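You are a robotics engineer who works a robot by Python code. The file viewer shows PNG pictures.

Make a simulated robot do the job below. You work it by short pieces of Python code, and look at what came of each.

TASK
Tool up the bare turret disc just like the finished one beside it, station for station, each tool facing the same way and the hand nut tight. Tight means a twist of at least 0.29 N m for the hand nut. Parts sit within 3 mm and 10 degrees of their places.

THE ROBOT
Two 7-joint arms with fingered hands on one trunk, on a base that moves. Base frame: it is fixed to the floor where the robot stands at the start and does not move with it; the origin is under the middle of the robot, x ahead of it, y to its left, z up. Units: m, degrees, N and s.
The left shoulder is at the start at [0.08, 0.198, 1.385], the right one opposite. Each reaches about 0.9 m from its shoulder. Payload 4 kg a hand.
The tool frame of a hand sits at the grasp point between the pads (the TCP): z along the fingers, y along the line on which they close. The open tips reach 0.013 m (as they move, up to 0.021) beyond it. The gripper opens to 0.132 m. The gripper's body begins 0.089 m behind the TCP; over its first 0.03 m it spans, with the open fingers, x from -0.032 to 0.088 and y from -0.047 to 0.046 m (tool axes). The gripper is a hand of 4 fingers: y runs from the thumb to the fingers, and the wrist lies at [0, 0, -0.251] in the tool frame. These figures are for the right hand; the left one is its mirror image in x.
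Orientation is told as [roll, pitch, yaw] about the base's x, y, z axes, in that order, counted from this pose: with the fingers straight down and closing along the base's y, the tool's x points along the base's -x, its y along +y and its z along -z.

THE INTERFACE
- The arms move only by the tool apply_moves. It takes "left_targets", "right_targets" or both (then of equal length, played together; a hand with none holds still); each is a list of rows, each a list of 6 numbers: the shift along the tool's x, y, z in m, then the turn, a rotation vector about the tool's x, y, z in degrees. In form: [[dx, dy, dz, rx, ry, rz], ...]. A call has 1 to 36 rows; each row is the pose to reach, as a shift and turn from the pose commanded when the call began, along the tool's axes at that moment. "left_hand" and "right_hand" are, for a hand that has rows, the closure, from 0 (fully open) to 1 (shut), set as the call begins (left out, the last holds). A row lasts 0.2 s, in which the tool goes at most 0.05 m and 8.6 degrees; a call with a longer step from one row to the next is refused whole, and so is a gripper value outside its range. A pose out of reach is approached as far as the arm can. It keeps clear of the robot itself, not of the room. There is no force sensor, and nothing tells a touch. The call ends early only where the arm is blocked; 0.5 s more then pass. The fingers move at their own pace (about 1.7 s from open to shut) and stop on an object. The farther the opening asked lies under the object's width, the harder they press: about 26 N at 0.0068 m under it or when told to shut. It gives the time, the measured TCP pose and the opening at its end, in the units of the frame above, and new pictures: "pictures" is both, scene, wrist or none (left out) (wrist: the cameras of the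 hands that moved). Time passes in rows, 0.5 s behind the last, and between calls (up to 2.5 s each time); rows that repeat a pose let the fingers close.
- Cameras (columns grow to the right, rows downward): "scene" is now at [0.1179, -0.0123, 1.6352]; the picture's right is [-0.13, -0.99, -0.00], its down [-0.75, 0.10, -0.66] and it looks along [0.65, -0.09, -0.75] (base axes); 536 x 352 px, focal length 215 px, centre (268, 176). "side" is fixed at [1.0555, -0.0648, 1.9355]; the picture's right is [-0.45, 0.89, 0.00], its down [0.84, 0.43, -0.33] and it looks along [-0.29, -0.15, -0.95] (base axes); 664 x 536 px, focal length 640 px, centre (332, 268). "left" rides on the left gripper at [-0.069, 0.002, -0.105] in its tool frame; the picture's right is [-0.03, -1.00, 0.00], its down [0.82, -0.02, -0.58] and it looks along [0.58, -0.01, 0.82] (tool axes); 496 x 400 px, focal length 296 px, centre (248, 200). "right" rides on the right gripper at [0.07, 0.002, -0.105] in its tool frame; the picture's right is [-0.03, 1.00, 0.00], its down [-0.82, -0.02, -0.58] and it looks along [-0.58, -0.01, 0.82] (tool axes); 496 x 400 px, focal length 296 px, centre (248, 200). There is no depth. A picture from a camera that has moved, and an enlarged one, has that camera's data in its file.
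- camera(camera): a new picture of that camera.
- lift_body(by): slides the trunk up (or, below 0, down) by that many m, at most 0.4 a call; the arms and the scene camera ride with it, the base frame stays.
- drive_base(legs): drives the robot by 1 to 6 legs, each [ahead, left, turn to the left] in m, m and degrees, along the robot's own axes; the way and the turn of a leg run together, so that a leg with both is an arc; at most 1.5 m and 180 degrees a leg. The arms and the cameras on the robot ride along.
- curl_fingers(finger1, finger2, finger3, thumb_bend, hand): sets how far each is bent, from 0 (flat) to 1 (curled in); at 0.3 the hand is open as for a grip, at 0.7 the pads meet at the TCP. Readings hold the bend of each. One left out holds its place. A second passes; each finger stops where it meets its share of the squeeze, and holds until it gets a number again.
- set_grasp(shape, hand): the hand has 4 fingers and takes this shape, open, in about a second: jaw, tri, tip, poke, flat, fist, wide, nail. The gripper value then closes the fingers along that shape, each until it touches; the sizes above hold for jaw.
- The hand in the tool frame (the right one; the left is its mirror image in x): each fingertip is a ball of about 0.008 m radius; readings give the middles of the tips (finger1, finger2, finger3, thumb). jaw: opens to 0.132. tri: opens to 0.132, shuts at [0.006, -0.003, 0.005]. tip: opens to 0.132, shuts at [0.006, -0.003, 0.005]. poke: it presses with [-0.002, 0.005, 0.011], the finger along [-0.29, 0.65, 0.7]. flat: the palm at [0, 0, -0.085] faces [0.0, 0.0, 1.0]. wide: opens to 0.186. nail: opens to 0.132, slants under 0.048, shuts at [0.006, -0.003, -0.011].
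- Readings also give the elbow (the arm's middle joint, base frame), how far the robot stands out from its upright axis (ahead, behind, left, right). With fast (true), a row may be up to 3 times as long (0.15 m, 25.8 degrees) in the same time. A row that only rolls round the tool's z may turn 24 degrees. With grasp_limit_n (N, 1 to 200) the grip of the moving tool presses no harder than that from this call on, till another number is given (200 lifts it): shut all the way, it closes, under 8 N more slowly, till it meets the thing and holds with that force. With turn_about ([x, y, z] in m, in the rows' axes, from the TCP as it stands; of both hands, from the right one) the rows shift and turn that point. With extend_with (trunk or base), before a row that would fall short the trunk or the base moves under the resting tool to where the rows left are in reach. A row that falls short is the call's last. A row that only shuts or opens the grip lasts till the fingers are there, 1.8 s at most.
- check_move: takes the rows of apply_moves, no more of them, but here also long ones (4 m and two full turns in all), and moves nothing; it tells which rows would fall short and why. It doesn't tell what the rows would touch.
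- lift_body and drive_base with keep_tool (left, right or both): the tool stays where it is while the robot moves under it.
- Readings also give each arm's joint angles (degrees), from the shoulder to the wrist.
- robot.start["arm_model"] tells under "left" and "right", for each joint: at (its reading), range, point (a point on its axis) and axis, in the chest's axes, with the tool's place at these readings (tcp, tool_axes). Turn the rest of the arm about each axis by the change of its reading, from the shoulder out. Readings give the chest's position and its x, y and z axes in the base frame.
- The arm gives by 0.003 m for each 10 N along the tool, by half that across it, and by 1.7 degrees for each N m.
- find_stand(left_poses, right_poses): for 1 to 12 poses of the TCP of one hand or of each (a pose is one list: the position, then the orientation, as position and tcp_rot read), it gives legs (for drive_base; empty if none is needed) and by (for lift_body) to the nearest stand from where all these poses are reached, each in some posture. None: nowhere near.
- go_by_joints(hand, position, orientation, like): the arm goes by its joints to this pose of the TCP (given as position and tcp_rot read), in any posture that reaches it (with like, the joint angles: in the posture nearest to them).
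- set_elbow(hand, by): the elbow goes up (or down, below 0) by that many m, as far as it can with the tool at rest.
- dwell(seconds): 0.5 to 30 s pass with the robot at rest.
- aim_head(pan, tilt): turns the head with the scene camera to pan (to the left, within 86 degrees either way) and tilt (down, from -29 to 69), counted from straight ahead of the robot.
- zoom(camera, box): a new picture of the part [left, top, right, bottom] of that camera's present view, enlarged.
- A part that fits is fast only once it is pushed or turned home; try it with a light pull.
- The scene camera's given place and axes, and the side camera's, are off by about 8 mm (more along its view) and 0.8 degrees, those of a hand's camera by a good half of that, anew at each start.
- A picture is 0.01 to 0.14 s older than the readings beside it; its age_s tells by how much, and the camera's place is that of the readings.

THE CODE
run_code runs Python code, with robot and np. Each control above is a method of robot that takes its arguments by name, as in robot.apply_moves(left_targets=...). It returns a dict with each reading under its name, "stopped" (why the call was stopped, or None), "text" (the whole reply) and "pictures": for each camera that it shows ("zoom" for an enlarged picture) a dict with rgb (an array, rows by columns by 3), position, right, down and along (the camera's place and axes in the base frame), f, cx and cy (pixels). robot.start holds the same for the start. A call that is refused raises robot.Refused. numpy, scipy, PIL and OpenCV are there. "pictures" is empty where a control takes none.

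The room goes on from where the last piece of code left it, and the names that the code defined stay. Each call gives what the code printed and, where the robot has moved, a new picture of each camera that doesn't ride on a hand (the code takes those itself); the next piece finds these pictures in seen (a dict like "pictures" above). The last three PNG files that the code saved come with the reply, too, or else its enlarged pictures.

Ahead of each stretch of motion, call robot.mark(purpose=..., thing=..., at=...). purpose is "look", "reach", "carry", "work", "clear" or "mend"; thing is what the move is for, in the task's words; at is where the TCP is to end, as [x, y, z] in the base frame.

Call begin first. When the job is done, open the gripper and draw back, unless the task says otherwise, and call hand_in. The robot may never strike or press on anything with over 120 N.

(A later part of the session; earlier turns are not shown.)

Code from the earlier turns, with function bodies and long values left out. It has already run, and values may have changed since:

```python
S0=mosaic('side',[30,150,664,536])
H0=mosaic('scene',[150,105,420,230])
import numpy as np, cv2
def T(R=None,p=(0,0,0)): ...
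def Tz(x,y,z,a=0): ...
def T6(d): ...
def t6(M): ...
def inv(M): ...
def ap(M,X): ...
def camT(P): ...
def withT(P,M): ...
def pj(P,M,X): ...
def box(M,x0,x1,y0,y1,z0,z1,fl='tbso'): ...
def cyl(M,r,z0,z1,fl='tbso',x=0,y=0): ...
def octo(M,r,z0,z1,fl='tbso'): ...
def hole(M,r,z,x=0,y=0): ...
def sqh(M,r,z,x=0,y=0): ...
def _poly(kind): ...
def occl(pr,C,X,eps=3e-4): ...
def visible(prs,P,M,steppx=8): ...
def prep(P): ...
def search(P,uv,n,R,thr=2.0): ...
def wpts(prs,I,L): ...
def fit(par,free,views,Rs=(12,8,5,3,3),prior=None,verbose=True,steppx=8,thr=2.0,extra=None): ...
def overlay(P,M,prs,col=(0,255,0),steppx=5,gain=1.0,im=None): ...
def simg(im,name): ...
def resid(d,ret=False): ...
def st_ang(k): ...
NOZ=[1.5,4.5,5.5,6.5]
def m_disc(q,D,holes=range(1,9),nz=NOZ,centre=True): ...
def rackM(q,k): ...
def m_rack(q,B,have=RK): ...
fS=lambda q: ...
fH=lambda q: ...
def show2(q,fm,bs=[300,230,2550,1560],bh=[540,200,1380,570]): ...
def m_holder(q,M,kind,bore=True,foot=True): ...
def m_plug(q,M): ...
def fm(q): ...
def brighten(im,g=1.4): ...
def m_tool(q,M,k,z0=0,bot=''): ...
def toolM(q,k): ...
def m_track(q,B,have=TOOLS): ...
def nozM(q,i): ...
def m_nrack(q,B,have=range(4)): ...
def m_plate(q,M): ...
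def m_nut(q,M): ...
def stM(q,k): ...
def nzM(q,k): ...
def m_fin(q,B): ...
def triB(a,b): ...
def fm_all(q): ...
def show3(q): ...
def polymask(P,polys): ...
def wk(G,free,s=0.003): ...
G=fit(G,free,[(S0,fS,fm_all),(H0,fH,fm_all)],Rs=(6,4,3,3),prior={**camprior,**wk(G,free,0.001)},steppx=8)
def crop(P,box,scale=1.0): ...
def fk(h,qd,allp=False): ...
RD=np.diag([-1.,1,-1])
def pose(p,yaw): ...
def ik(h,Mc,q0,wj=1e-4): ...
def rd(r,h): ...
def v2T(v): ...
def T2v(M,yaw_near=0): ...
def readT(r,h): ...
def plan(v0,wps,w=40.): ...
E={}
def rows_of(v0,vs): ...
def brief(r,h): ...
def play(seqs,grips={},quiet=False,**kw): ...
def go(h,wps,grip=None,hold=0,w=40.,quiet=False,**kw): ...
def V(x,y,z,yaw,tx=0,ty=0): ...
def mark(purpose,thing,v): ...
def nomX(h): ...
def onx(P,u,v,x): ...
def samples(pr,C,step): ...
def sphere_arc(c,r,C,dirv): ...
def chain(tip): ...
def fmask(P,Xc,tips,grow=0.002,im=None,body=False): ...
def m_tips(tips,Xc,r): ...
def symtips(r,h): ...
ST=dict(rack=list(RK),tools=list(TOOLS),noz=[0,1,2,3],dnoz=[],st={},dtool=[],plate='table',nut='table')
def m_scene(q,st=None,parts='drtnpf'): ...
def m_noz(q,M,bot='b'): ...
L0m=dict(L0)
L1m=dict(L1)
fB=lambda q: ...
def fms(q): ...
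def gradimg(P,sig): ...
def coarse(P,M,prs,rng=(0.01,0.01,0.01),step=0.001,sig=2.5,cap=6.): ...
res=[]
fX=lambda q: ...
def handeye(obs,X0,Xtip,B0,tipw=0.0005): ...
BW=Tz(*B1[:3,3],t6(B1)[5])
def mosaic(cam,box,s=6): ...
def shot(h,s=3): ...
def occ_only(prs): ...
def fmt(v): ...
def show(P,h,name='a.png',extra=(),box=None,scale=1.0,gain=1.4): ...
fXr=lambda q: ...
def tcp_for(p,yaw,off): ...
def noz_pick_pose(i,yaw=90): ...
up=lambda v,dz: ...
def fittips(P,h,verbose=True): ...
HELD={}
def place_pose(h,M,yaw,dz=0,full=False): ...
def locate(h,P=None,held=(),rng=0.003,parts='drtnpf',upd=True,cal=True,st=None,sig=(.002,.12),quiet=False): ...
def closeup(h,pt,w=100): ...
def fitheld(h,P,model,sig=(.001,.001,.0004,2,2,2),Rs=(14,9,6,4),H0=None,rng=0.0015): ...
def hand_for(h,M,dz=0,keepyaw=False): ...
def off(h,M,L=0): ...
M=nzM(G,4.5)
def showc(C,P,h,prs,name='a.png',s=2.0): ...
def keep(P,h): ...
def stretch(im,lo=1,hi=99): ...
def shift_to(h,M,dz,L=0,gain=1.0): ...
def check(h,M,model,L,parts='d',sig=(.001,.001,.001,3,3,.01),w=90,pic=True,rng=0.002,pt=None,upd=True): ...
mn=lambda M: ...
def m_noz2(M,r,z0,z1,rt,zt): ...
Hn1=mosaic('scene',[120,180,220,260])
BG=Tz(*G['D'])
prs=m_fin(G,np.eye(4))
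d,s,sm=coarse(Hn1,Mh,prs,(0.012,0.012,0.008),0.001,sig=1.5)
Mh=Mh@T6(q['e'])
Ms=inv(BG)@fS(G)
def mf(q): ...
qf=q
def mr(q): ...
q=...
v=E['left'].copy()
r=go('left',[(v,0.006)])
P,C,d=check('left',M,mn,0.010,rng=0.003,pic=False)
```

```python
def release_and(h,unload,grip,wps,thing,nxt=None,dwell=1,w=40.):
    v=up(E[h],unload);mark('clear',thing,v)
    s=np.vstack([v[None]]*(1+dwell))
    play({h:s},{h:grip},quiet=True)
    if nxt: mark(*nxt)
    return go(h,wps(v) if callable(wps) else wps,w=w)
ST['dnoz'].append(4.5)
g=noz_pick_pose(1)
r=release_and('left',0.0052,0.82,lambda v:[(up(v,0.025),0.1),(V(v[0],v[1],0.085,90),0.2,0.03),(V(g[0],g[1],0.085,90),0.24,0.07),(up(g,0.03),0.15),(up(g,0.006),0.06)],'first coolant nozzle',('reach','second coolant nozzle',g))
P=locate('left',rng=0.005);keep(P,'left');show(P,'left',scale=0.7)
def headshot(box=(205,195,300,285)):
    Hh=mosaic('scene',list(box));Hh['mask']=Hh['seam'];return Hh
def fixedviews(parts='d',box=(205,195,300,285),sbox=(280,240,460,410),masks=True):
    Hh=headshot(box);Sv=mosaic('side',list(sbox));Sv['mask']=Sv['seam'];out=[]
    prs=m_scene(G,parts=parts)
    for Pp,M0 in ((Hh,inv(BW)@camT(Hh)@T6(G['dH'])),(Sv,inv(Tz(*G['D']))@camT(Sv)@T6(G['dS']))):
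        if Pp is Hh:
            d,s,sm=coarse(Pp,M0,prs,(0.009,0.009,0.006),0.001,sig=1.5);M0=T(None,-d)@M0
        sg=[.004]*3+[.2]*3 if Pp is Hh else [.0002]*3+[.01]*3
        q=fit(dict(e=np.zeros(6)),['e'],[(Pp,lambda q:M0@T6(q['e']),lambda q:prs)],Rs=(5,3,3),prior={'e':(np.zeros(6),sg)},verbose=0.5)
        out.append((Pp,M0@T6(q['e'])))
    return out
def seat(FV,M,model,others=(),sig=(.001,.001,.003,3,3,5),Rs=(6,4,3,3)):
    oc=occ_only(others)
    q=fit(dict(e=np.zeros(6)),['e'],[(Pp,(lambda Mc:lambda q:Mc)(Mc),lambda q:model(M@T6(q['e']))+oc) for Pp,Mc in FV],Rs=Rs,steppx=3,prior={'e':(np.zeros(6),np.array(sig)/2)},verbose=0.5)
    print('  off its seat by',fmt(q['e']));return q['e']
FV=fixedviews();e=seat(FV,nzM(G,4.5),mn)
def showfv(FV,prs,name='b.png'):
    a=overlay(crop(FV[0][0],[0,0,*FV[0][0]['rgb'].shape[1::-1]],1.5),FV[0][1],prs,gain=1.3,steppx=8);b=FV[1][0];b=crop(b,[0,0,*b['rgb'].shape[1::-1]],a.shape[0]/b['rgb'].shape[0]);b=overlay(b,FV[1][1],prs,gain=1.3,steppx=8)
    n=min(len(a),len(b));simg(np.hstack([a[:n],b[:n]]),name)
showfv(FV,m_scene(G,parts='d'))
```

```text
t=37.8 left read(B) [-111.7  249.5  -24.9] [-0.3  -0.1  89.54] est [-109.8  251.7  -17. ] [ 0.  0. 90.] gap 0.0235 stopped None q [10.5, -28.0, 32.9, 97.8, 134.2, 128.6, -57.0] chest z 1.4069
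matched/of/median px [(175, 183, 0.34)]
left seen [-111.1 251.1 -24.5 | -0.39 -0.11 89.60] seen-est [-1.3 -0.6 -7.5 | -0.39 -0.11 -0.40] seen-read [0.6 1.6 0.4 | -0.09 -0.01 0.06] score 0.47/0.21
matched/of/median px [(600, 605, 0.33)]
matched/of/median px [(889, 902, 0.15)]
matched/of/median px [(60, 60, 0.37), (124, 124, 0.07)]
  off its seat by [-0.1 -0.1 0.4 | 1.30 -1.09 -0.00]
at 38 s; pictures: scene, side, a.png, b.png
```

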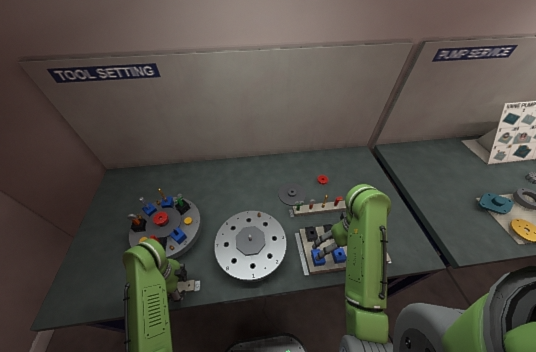

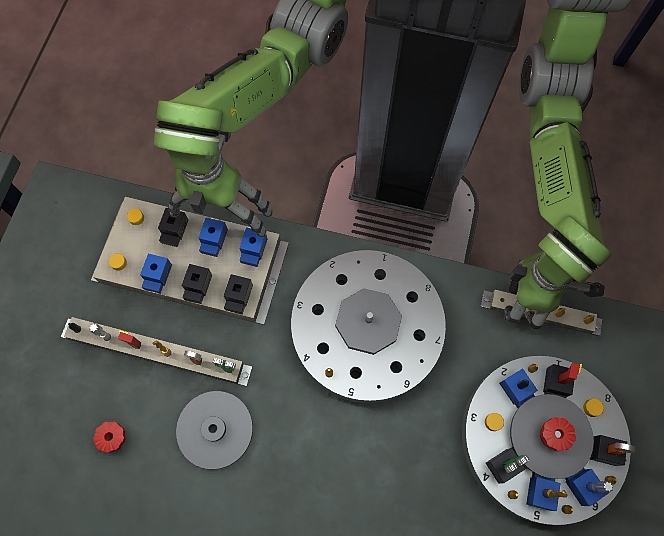

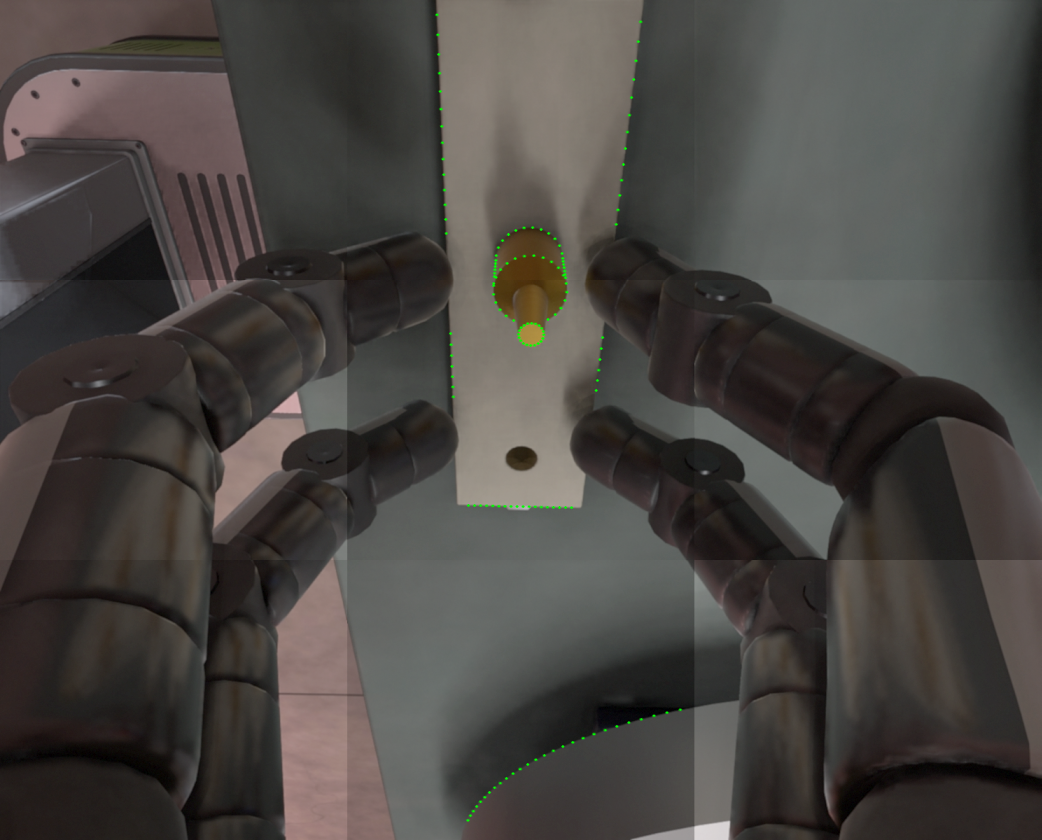

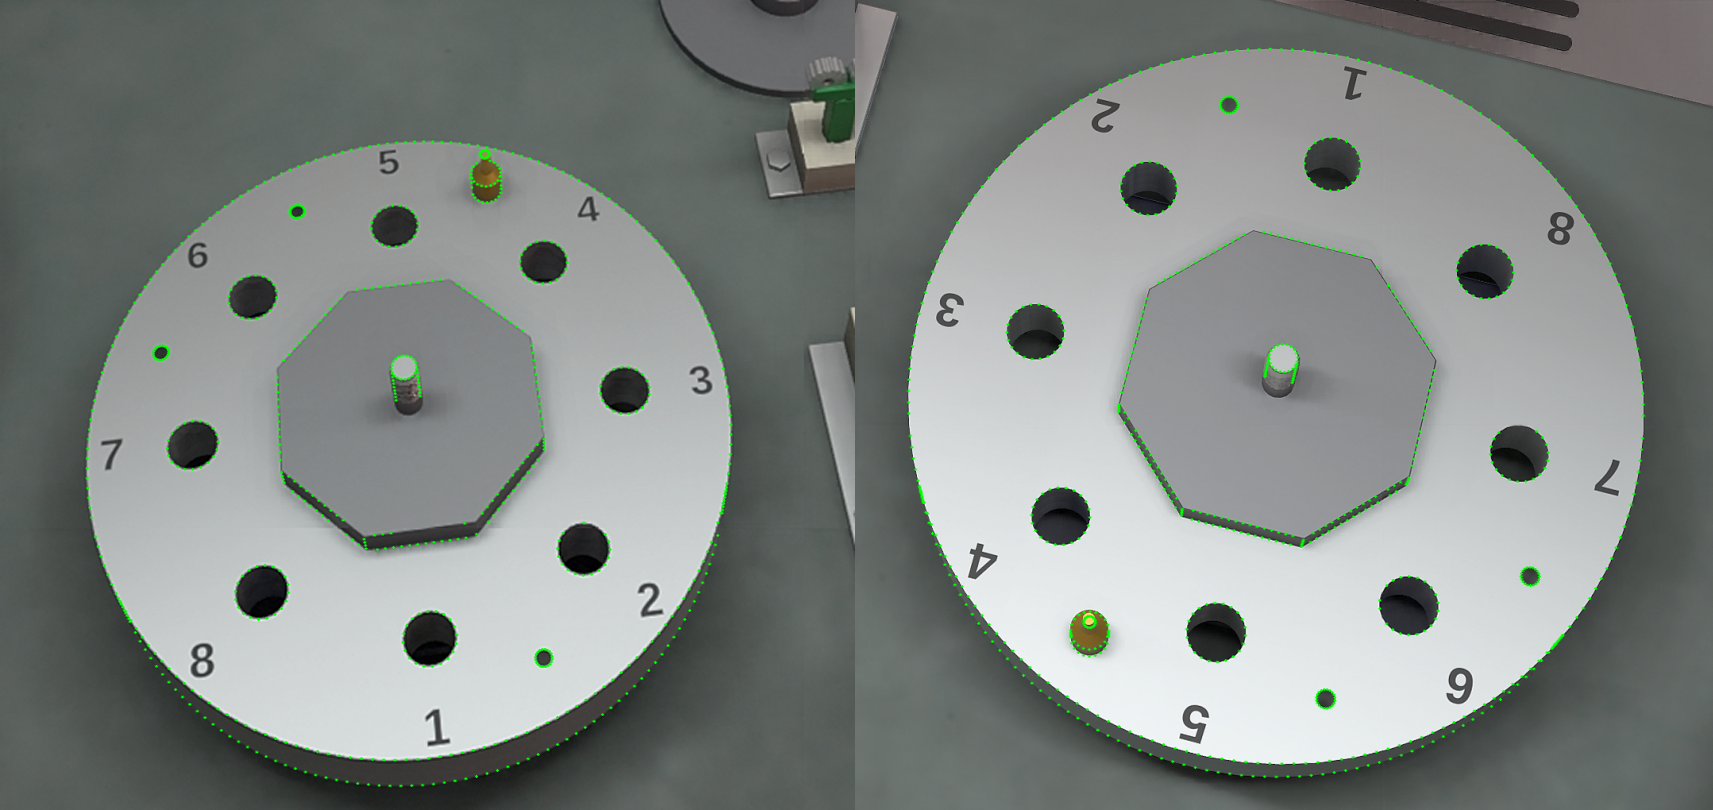

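```python
CM={h:E[h].copy() for h in E}
_play=play
def play(seqs,grips={},quiet=False,**kw):
    e0={h:E[h].copy() for h in seqs}
    try: return _play(seqs,grips,quiet,**kw)
    finally:
        for h in seqs: CM[h]=T2v(v2T(CM[h])@inv(v2T(e0[h]))@v2T(E[h]),CM[h][5]+E[h][5]-e0[h][5])
def free(h): E[h]=CM[h].copy()
def err(h): print('  actual-commanded',fmt(E[h]-CM[h]));return E[h]-CM[h]
def m_nrack(q,B,have=range(4)):
    p=[box(B@Tz(*q['nk']),*q['nkb'],-0.016,0,'tso')]
    for i in range(4): p+=m_noz(q,B@nozM(q,i)) if i in have else [hole(B@nozM(q,i),0.0035,1e-4)]
    return p
GZ=0.0124
g=noz_pick_pose(1)
r=go('left',[(g,0.015)])
r=go('left',[],grip=1.0,hold=1)
print(r['left_fingertips'])
P=locate('left');keep(P,'left');err('left');show(P,'left',box=[400,150,1100,750],scale=1.2)
HELD['left']=inv(P['A'])@nozM(G,1)@Tz(0,0,0,90);print(fmt(t6(HELD['left']@T(RD))))
```

```text
t=38.6 left read(B) [-109.6  252.   -23.2] [ 0.4   0.   90.14] est [-109.8  251.7  -22.3] [ 0.  0. 90.] gap 0.0235 stopped None q [10.2, -27.9, 33.2, 97.7, 133.3, 129.1, -56.7] chest z 1.4069
t=39.7 left read(B) [-109.7  251.9  -23.2] [ 0.4   0.   90.14] est [-109.8  251.7  -22.3] [ 0.  0. 90.] gap 0.0052 stopped None q [10.2, -27.9, 33.2, 97.7, 133.3, 129.1, -56.7] chest z 1.4069
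[[-0.0181, 0.0146, 0.0057], [0.0182, 0.0076, 0.0053], [0.0185, -0.0075, 0.0054], [-0.0194, -0.0128, 0.0062]]
matched/of/median px [(122, 136, 0.46)]
left seen [-109.4 251.7 -22.4 | 0.26 0.01 90.20] seen-est [0.4 0.1 -0.1 | 0.26 0.01 0.20] seen-read [0.3 -0.2 0.9 | -0.14 0.00 0.07] score 0.58/0.26
  actual-commanded [0.4 0.1 -0.1 | 0.26 0.01 0.20]
[-17.9 0.3 17.4 | 0.00 0.26 0.20]
at 40 s; pictures: scene, side, a.png
```

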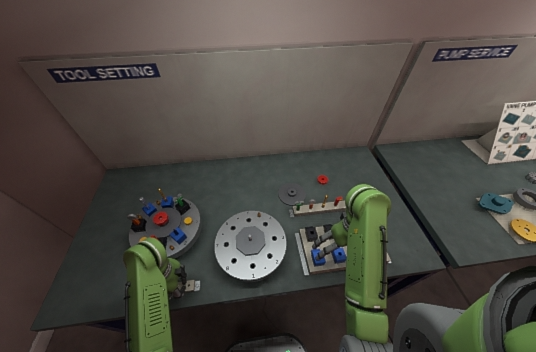

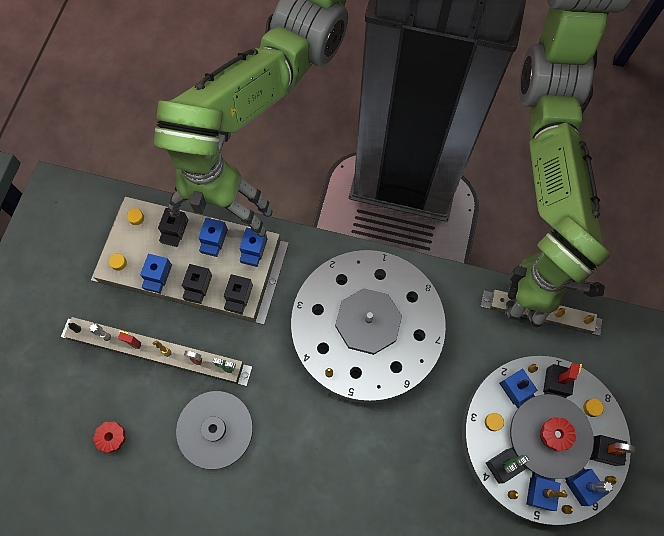

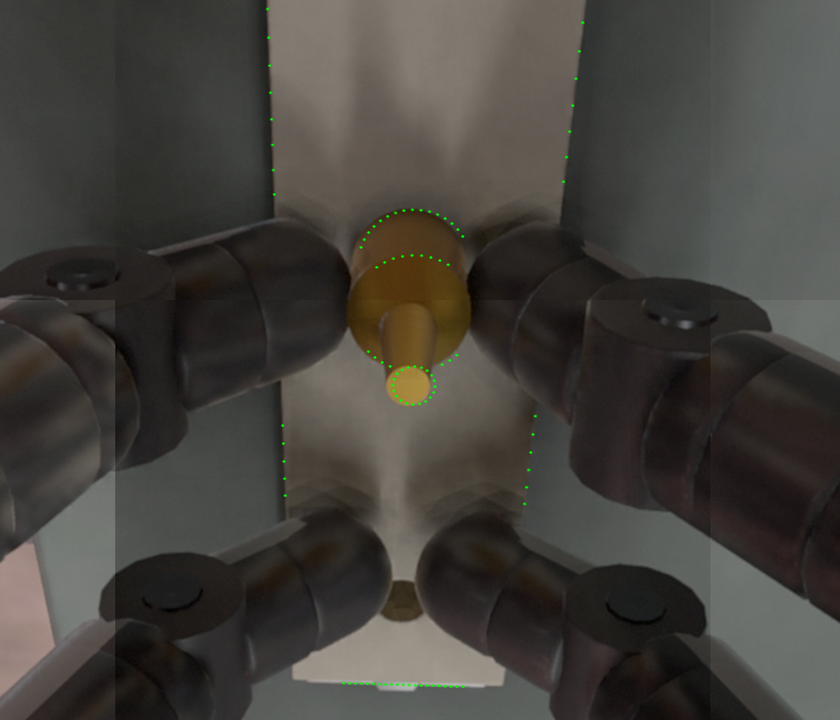

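```python
def go(h,wps,grip=None,hold=0,w=40.,quiet=False,pre=0,**kw):
    s=plan(E[h],wps,w) if wps else np.zeros((0,6))
    last=s[-1] if len(s) else E[h]
    s=np.vstack([E[h][None]]*pre+[s]+[last[None]]*hold)
    return play({h:s},{h:grip},quiet,**kw)
def carry_noz(i,k,yaw,name,zc=0.07):
    ST['noz'].remove(i);M=nzM(G,k);free('left');e=E['left'].copy()
    tg=place_pose('left',M,yaw,0.0155);hi=tg.copy();hi[2]=zc
    mark('carry',name,place_pose('left',M,yaw))
    r=go('left',[(up(e,0.016),0.04),(V(e[0],e[1],zc+0.015,90),0.18,0.06),(hi,0.22,0.025),(up(tg,0.008),0.1),(tg,0.03)],pre=3)
    print(r['left_fingertips'])
    P,C,d=check('left',M,mn,0.010,sig=(.001,.001,.0005,3,3,.01),rng=0.004,w=100);err('left')
    return M
M=carry_noz(1,5.5,90,'second coolant nozzle')
```

```text
t=43.8 left read(B) [102.9  23.8  32. ] [-0.1   0.2  90.24] est [100.9  23.8  32.9] [ 0.  0. 90.] gap 0.0052 stopped None q [-20.1, 25.6, 16.2, 60.6, 134.0, 128.4, -25.9] chest z 1.4055
[[-0.0177, 0.0121, 0.0055], [0.0173, 0.0049, 0.0048], [0.0183, -0.0055, 0.0046], [-0.0186, -0.0096, 0.0051]]
left seen [103.1 25.2 33.5 | -0.02 0.22 90.23] seen-est [2.2 1.4 0.6 | -0.02 0.22 0.23] seen-read [0.2 1.4 1.5 | 0.08 0.02 -0.01] score 0.72/0.29
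matched/of/median px [(98, 99, 0.26)]
held [-18.0 1.4 16.4 | 0.28 -0.13 0.20] change [-0.1 1.1 -1.0 | -0.27 -0.39 0.00]
  part over its seat: xy at tip 1.06 1.55  base z 17.1  tilt -0.06 -0.11 yaw 67.53
  actual-commanded [2.2 1.4 0.6 | -0.02 0.22 0.23]
at 44 s; pictures: scene, side, a.png
```

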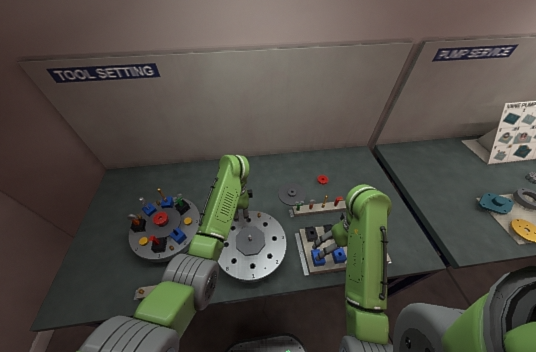

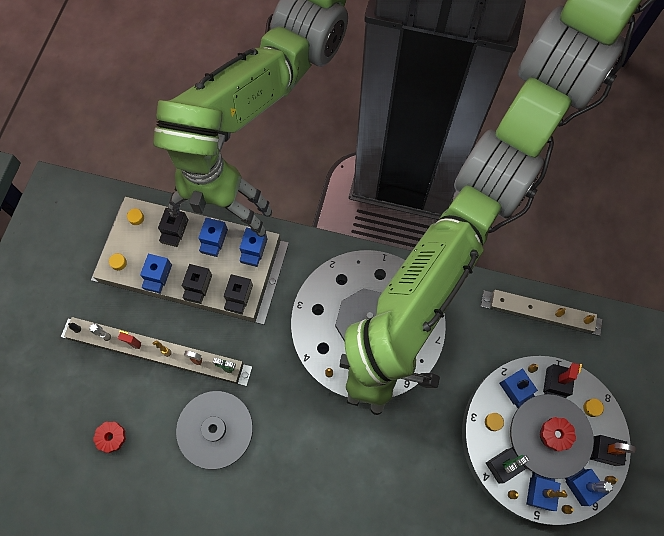

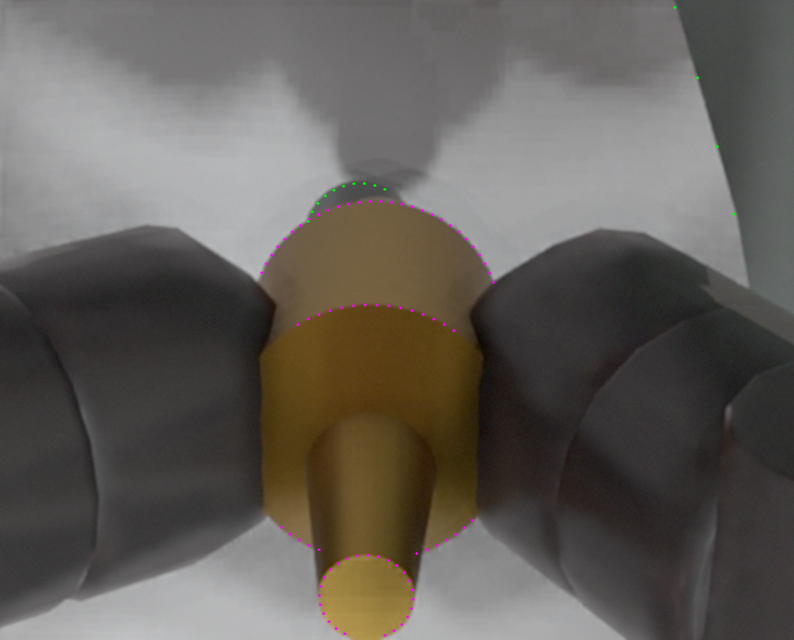

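```python
r=go('left',[(shift_to('left',M,0.012,0.010),0.008)])
P,C,d=check('left',M,mn,0.010,sig=(.001,.001,.0005,3,3,.01),w=100);err('left')
```

```text
t=45.1 left read(B) [100.9  22.1  26.9] [-0.    0.1  90.34] est [102.1  23.7  28.4] [-0.02  0.22 90.23] gap 0.0052 stopped None q [-20.3, 25.4, 15.6, 60.7, 134.8, 127.2, -24.9] chest z 1.4055
left seen [102.4 23.9 26.8 | 0.00 0.11 90.30] seen-est [0.3 0.2 -1.6 | 0.03 -0.10 0.07] seen-read [1.4 1.8 -0.1 | 0.00 0.01 -0.04] score 0.71/0.42
matched/of/median px [(103, 103, 0.23)]
held [-18.1 1.4 16.0 | 0.30 0.05 0.20] change [-0.1 0.0 -0.3 | -0.03 0.18 -0.00]
  part over its seat: xy at tip 0.28 0.32  base z 10.7  tilt -0.19 0.05 yaw 67.60
  actual-commanded [2.5 1.7 -1.0 | 0.00 0.11 0.30]
at 45 s; pictures: scene, side, a.png
```

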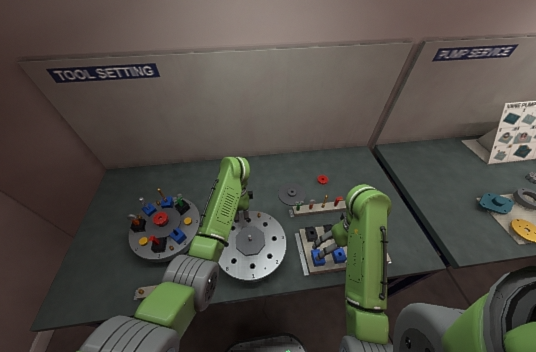

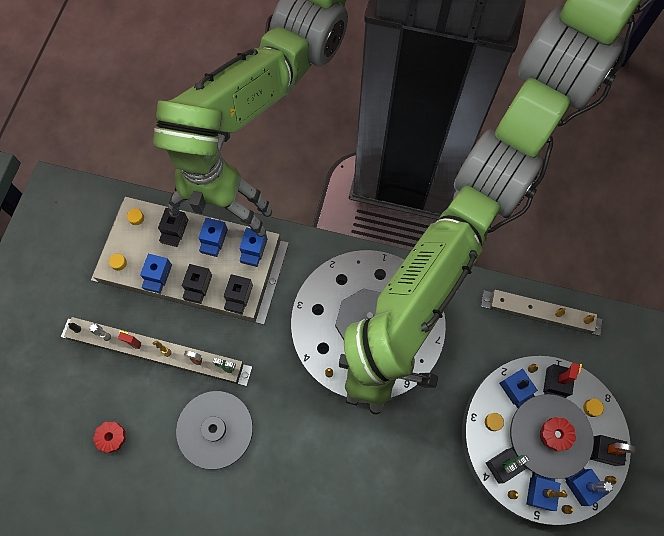

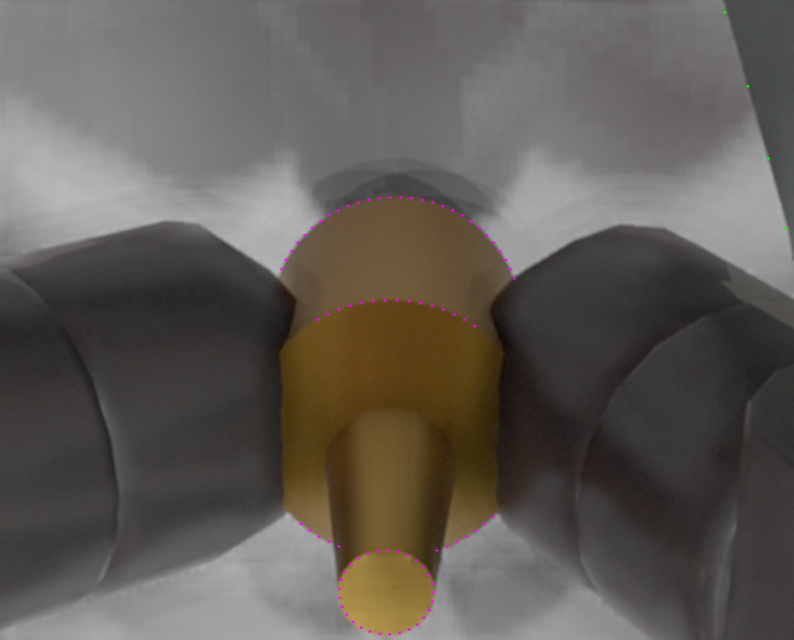

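```python
a=shift_to('left',M,0.0102,0.010);b=shift_to('left',M,0.0055,0.010)
r=go('left',[(a,0.004),(b,0.012)])
P,C,d=check('left',M,mn,0.010,w=100);e=err('left')
c=v2T(E['left'])@HELD['left']
if c[2,3]<0.008 and np.hypot(*d[:2])<0.0004:
    mark('work','second coolant nozzle',hand_for('left',M,0,True))
    v=shift_to('left',M,-0.0048,-0.011);r=go('left',[(v,0.012)],hold=1)
    P,C,d=check('left',M,mn,0.010,w=100,rng=0.006);err('left')
```

```text
t=46.6 left read(B) [101.   22.2  21.8] [-0.    0.1  90.24] est [102.1  23.6  21.5] [ 0.    0.11 90.3 ] gap 0.0053 stopped None q [-20.4, 25.8, 14.9, 60.1, 135.5, 126.0, -24.1] chest z 1.4055
left seen [102.2 23.4 22.4 | 0.05 0.11 90.24] seen-est [0.1 -0.2 0.8 | 0.05 -0.00 -0.06] seen-read [1.2 1.2 0.6 | 0.06 0.01 0.00] score 0.73/0.41
matched/of/median px [(100, 102, 0.2)]
held [-18.3 1.5 15.7 | 0.12 -0.36 0.20] change [-0.2 0.1 -0.4 | 0.19 -0.41 -0.00]
  part over its seat: xy at tip 0.01 0.04  base z 6.7  tilt -0.00 -0.41 yaw 67.54
  actual-commanded [2.6 1.4 -0.2 | 0.05 0.11 0.24]
t=48.3 left read(B) [101.   23.2  15.2] [ 0.2  -0.1  90.24] est [102.2  23.5  10.9] [ 0.05  0.11 90.24] gap 0.0054 stopped None q [-20.4, 26.4, 13.7, 59.5, 136.6, 123.7, -22.6] chest z 1.407
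left seen [102.4 23.6 14.9 | 0.23 -0.07 90.33] seen-est [0.2 0.1 4.1 | 0.17 -0.18 0.09] seen-read [1.5 0.4 -0.2 | 0.02 0.03 0.09] score 0.69/0.22
matched/of/median px [(97, 100, 0.27)]
held [-18.0 1.6 14.9 | -0.49 -0.64 0.20] change [0.2 0.1 -0.8 | 0.61 -0.28 -0.00]
  part over its seat: xy at tip 0.03 0.12  base z 0.1  tilt 0.42 -0.86 yaw 67.63
  actual-commanded [2.8 1.5 3.9 | 0.23 -0.07 0.33]
at 48 s; pictures: scene, side, a.png
```

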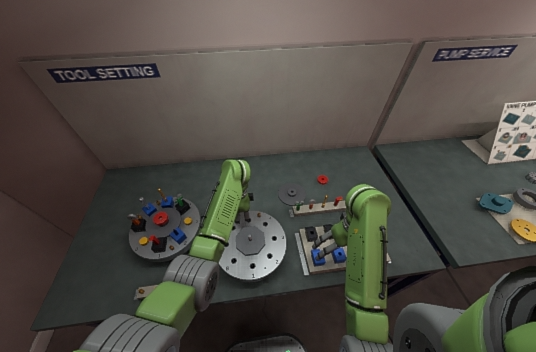

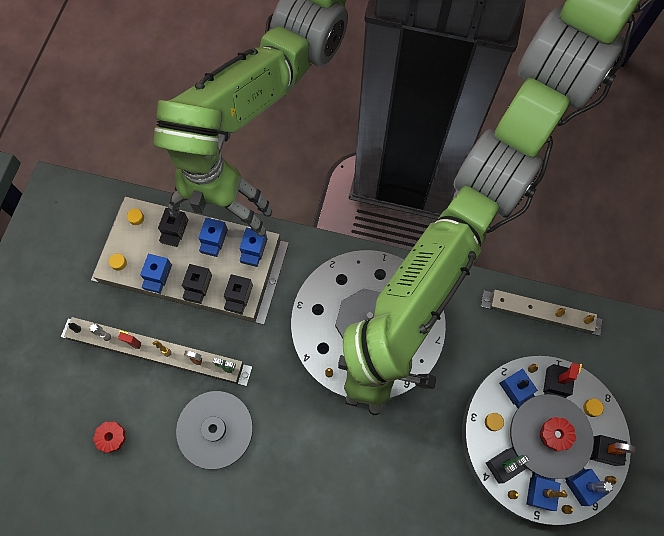

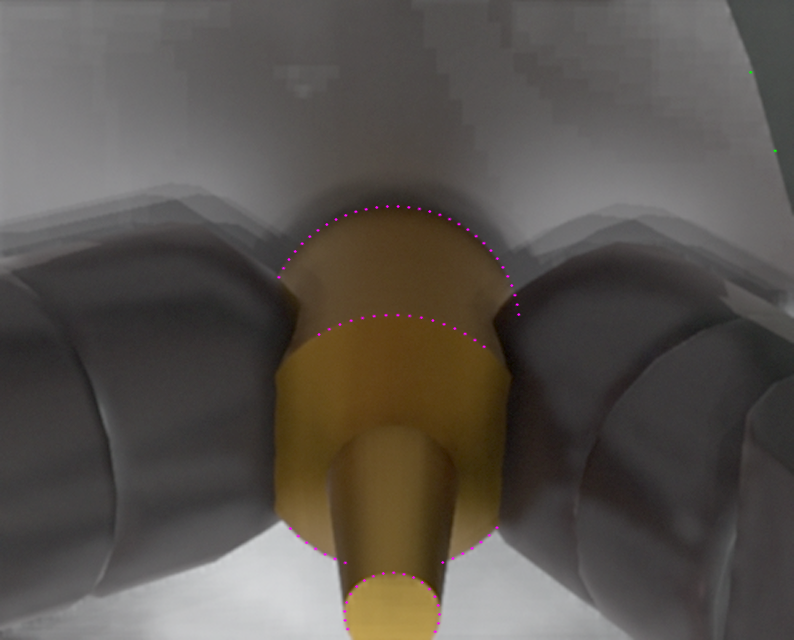

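```python
def release_and(h,unload,grip,wps,thing,nxt=None,dwell=1,w=40.,**kw):
    free(h);v=up(E[h],unload);mark('clear',thing,v)
    play({h:np.vstack([v[None]]*(1+dwell))},{h:grip},quiet=True,**kw)
    if nxt: mark(*nxt)
    return go(h,wps(v),w=w)
def fetch_noz(i,unload,prev,name,zc=0.065):
    g=noz_pick_pose(i)
    r=release_and('left',unload,0.82,lambda v:[(up(v,0.025),0.1),(V(v[0],v[1],zc,v[5]),0.2,0.02),(V(g[0],g[1],zc+0.01,90),0.24,0.06),(up(g,0.025),0.15),(up(g,0.005),0.05)],prev,('reach',name,g))
    P=locate('left',rng=0.004);keep(P,'left');e=err('left');show(P,'left',scale=0.6)
    assert np.abs(E['left'][:2]-g[:2]).max()<0.004
    r=go('left',[(g,0.015)],quiet=True)
    r=go('left',[],grip=1.0,hold=1)
    print(r['left_fingertips'])
    P=locate('left');keep(P,'left');err('left');show(P,'left','b.png',box=[400,150,1100,750],scale=1.0)
    HELD['left']=inv(P['A'])@nozM(G,i)@Tz(0,0,0,90);print(fmt(t6(HELD['left']@T(RD))))
ST['dnoz'].append(5.5)
fetch_noz(2,0.0045,'second coolant nozzle','third coolant nozzle')
```

```text
t=52.7 left read(B) [-110.9  301.5  -18.2] [-0.    0.2  90.24] est [-109.8  301.6  -17.3] [ 0.  0. 90.] gap 0.0248 stopped None q [20.0, -26.0, 34.8, 95.1, 132.3, 131.0, -67.6] chest z 1.4056
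matched/of/median px [(249, 256, 0.39)]
left seen [-109.9 301.2 -17.0 | -0.12 0.16 90.20] seen-est [-0.1 -0.5 0.3 | -0.12 0.16 0.20] seen-read [1.0 -0.4 1.3 | -0.12 -0.04 -0.04] score 0.75/0.25
  actual-commanded [-0.1 -0.5 0.3 | -0.12 0.16 0.20]
t=55.2 left read(B) [-109.2  302.2  -23. ] [-0.    0.1  90.24] est [-109.8  301.6  -22.3] [ 0.  0. 90.] gap 0.0077 stopped None q [20.1, -25.6, 33.9, 94.8, 133.2, 129.6, -66.8] chest z 1.4056
[[-0.0175, 0.0141, 0.0048], [0.0178, 0.0065, 0.0063], [0.0175, -0.0084, 0.0057], [-0.0183, -0.0136, 0.0048]]
matched/of/median px [(145, 172, 0.2)]
left seen [-109.9 301.5 -22.4 | -0.06 0.10 90.19] seen-est [-0.1 -0.1 -0.2 | -0.06 0.10 0.19] seen-read [-0.7 -0.7 0.6 | -0.06 0.00 -0.05] score 0.71/0.29
  actual-commanded [-0.2 -0.6 0.2 | -0.18 0.26 0.39]
[-18.2 -0.2 17.2 | 0.10 -0.06 0.19]
at 55 s; pictures: scene, side, a.png, b.png
```

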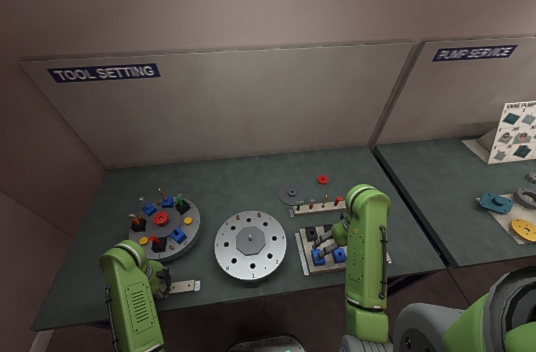

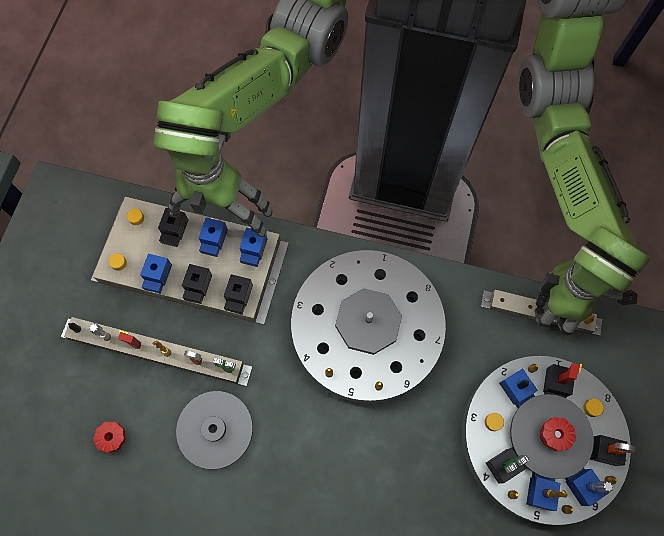

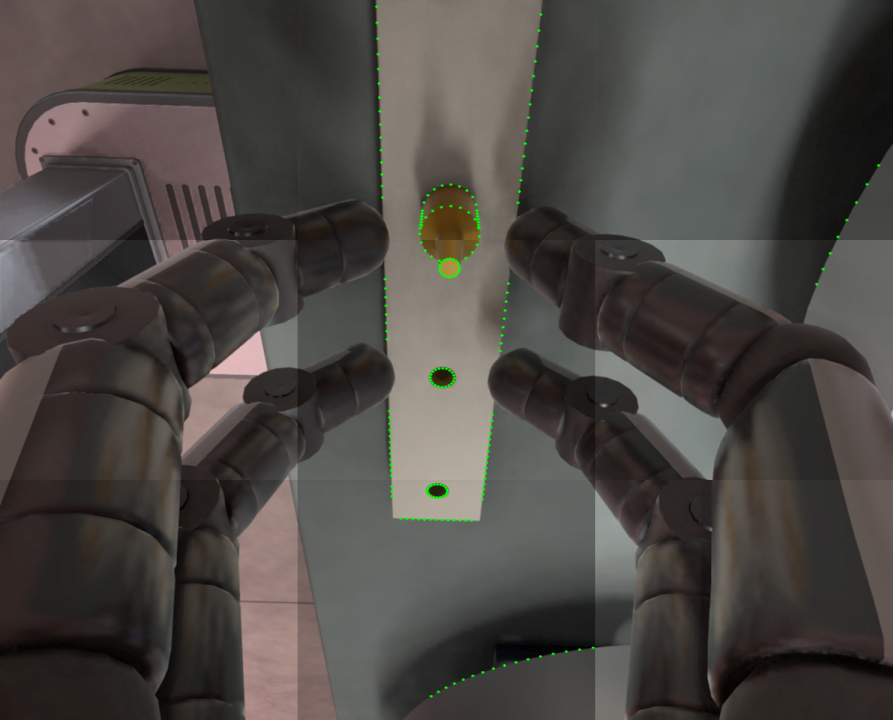

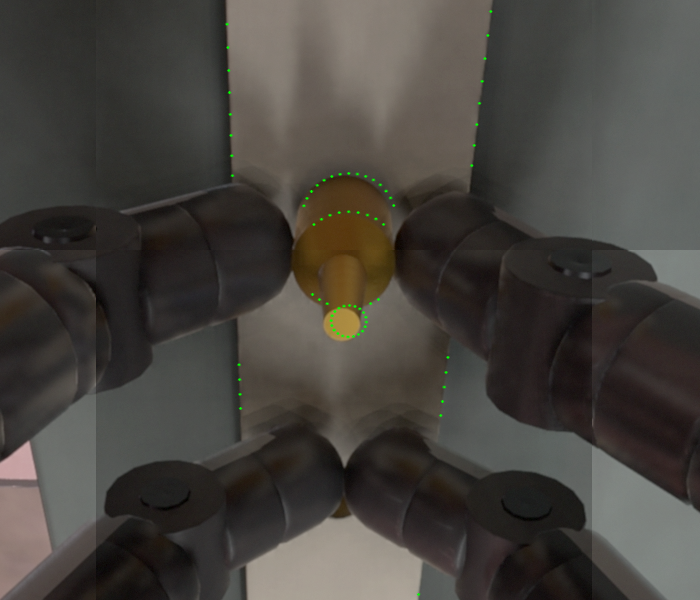

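```python
M=carry_noz(2,6.5,110,'third coolant nozzle',zc=0.065)
def align(h,M,model,L,dz,tol=0.0006,**kw):
    r=go(h,[(shift_to(h,M,dz,L),0.008)],quiet=True)
    P,C,d=check(h,M,model,L,**kw);err(h);return d
d=align('left',M,mn,0.010,0.0122,sig=(.001,.001,.0005,3,3,.01),w=100)
```

```text
t=59.3 left read(B) [49.8 83.2 32. ] [  0.02   0.22 110.44] est [47.7 83.5 32.7] [  0.   0. 110.] gap 0.0063 stopped None q [-15.3, 10.9, 19.9, 78.7, 125.2, 141.1, -19.3] chest z 1.4071
[[-0.0176, 0.0124, 0.0053], [0.0183, 0.0043, 0.0052], [0.0177, -0.0065, 0.0048], [-0.0185, -0.0112, 0.0035]]
left seen [49.9 84.0 31.5 | -0.04 0.20 110.49] seen-est [2.2 0.6 -1.2 | -0.04 0.20 0.49] seen-read [0.1 0.9 -0.4 | -0.06 -0.02 0.05] score 0.70/0.29
matched/of/median px [(102, 102, 0.21)]
held [-17.0 0.2 16.8 | 0.85 0.00 0.19] change [1.2 0.3 -0.5 | -0.75 0.06 0.00]
  part over its seat: xy at tip 2.16 -0.68  base z 14.8  tilt -0.60 -0.26 yaw 42.80
  actual-commanded [2.2 0.6 -1.2 | -0.04 0.20 0.49]
left seen [48.0 84.8 30.3 | -0.04 0.19 110.46] seen-est [0.3 0.0 1.4 | -0.00 -0.01 -0.03] seen-read [1.7 0.9 1.0 | -0.06 -0.03 0.02] score 0.73/0.39
matched/of/median px [(112, 112, 0.27)]
held [-17.0 0.2 16.6 | 0.82 0.00 0.19] change [-0.1 -0.0 -0.1 | 0.04 0.00 0.00]
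  part over its seat: xy at tip 0.30 0.10  base z 13.7  tilt -0.58 -0.24 yaw 42.77
  actual-commanded [2.5 0.6 0.2 | -0.04 0.19 0.46]
at 60 s; pictures: scene, side, a.png
```

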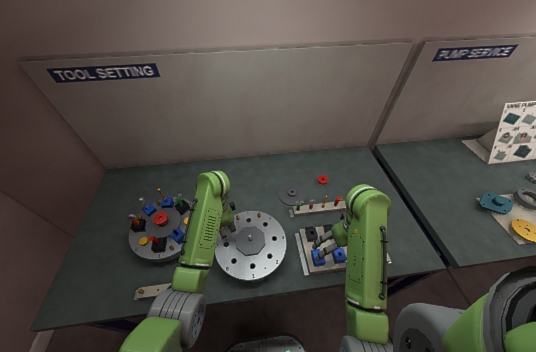

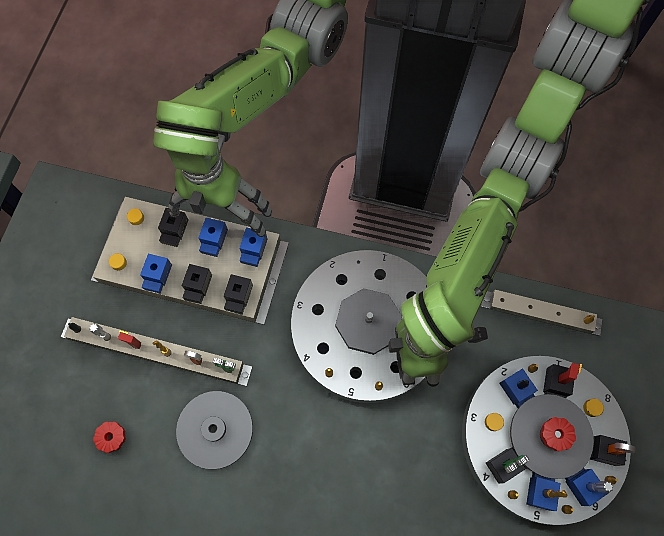

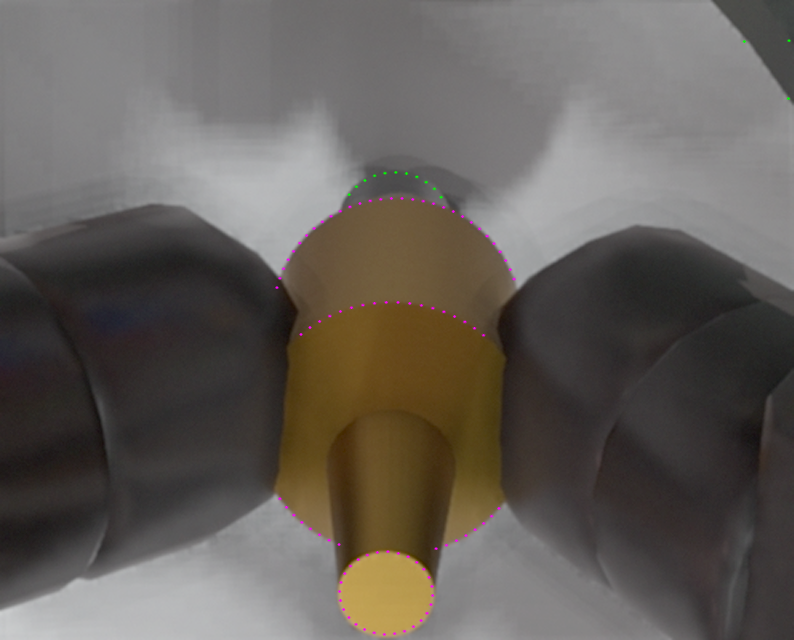

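```python
def insert_noz(M,name):
    a=shift_to('left',M,0.0112,0.010);b=shift_to('left',M,0.0052,0.010)
    r=go('left',[(a,0.008),(b,0.012)],quiet=True)
    P,C,d=check('left',M,mn,0.010,w=100);e=err('left')
    c=v2T(E['left'])@HELD['left']
    if c[2,3]<0.0082 and np.hypot(*d[:2])<0.0004:
        mark('work',name,hand_for('left',M,0,True))
        v=shift_to('left',M,-0.005,-0.011);r=go('left',[(v,0.012)],hold=1)
        P,C,d=check('left',M,mn,0.010,w=100,rng=0.006);err('left')
insert_noz(M,'third coolant nozzle')
```

```text
left seen [48.1 85.0 22.1 | 0.06 0.16 110.47] seen-est [0.4 0.3 0.3 | 0.10 -0.03 0.01] seen-read [0.9 1.6 -0.7 | -0.09 -0.01 0.04] score 0.71/0.41
matched/of/median px [(94, 96, 0.26)]
held [-16.9 0.4 15.7 | -0.21 -0.23 0.19] change [0.2 0.3 -0.9 | 1.03 -0.24 -0.00]
  part over its seat: xy at tip 0.02 0.10  base z 6.4  tilt 0.44 -0.21 yaw 42.79
  actual-commanded [2.8 0.9 0.5 | 0.06 0.16 0.47]
t=63.5 left read(B) [47.7 84.2 14.8] [  0.32   0.01 110.54] est [47.9 85.  10.7] [  0.06   0.16 110.47] gap 0.0069 stopped None q [-15.4, 11.4, 17.1, 78.3, 128.5, 136.1, -15.6] chest z 1.4065
left seen [48.1 85.0 14.9 | 0.27 0.02 110.52] seen-est [0.2 0.0 4.2 | 0.21 -0.14 0.04] seen-read [0.5 0.7 0.1 | -0.04 0.01 -0.02] score 0.71/0.23
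matched/of/median px [(91, 92, 0.18)]
held [-16.8 0.6 14.6 | -0.15 -0.57 0.19] change [0.1 0.1 -1.1 | -0.06 -0.34 -0.00]
  part over its seat: xy at tip -0.03 0.11  base z 0.3  tilt 0.36 -0.75 yaw 42.83
  actual-commanded [3.0 0.9 4.7 | 0.27 0.02 0.52]
at 64 s; pictures: scene, side, a.png
```

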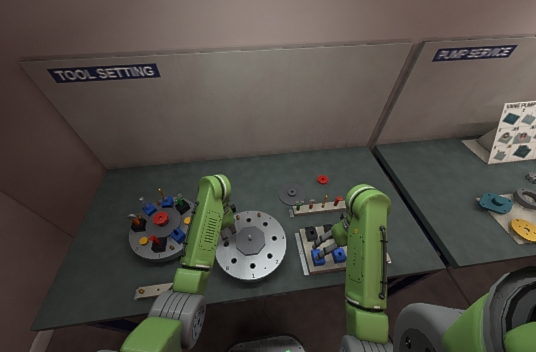

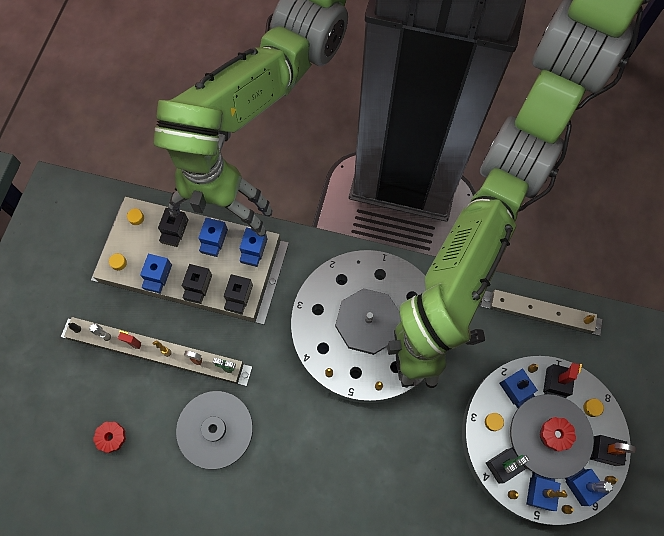

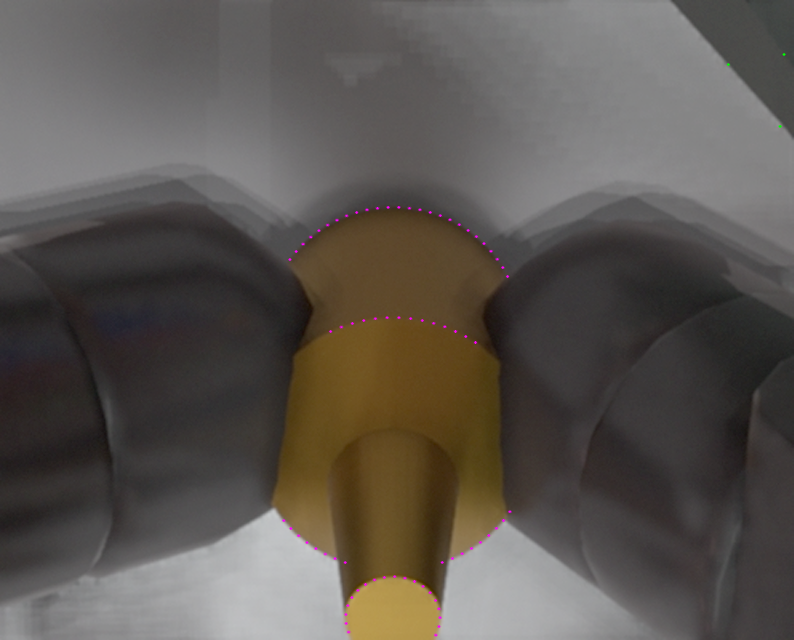

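```python
ST['dnoz'].append(6.5)
def fetch_noz(i,unload,prev,name,zc=0.065):
    g=noz_pick_pose(i)
    r=release_and('left',unload,0.82,lambda v:[(up(v,0.025),0.1),(V(v[0],v[1],zc,v[5]),0.2,0.02),(V(-0.08,0.22,zc+0.005,95),0.24,0.07),(V(g[0],g[1],zc,90),0.22,0.05),(up(g,0.025),0.15),(up(g,0.005),0.05)],prev,('reach',name,g))
    P=locate('left',rng=0.004);keep(P,'left');e=err('left');show(P,'left',scale=0.6)
    assert np.abs(E['left'][:2]-g[:2]).max()<0.004
    r=go('left',[(g,0.015)],quiet=True)
    r=go('left',[],grip=1.0,hold=1)
    print(r['left_fingertips'])
    P=locate('left');keep(P,'left');err('left');show(P,'left','b.png',box=[400,150,1100,750],scale=1.0)
    HELD['left']=inv(P['A'])@nozM(G,i)@Tz(0,0,0,90);print(fmt(t6(HELD['left']@T(RD))))
fetch_noz(3,0.0045,'third coolant nozzle','fourth coolant nozzle')
```

```text
t=67.6 left read(B) [-108.4  351.6  -17.2] [-0.1   0.1  90.54] est [-109.8  351.6  -17.3] [ 0.  0. 90.] gap 0.0231 stopped None q [28.6, -22.6, 35.6, 90.8, 132.6, 130.8, -75.8] chest z 1.4063
matched/of/median px [(298, 307, 0.31)]
left seen [-109.7 351.0 -16.5 | -0.22 0.07 90.49] seen-est [0.2 -0.6 0.8 | -0.22 0.07 0.49] seen-read [-1.2 -0.6 0.7 | -0.12 -0.03 -0.05] score 0.76/0.26
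  actual-commanded [0.2 -0.6 0.8 | -0.22 0.07 0.49]
t=70.0 left read(B) [-110.2  352.5  -23.3] [ 0.5   0.1  89.94] est [-109.8  351.6  -22.3] [ 0.  0. 90.] gap 0.0042 stopped None q [28.5, -22.3, 34.6, 90.7, 133.3, 128.9, -75.0] chest z 1.4063
[[-0.0186, 0.0118, 0.0052], [0.0181, 0.0053, 0.0041], [0.0186, -0.0039, 0.0037], [-0.0183, -0.0114, 0.0056]]
matched/of/median px [(181, 209, 0.19)]
left seen [-110.1 351.8 -22.7 | 0.38 0.14 89.99] seen-est [-0.3 0.2 -0.4 | 0.38 0.14 -0.01] seen-read [0.1 -0.7 0.6 | -0.12 0.04 0.05] score 0.71/0.33
  actual-commanded [-0.1 -0.4 0.4 | 0.16 0.21 0.48]
[-17.7 -0.3 17.1 | 0.14 0.38 -0.01]
at 70 s; pictures: scene, side, a.png, b.png
```

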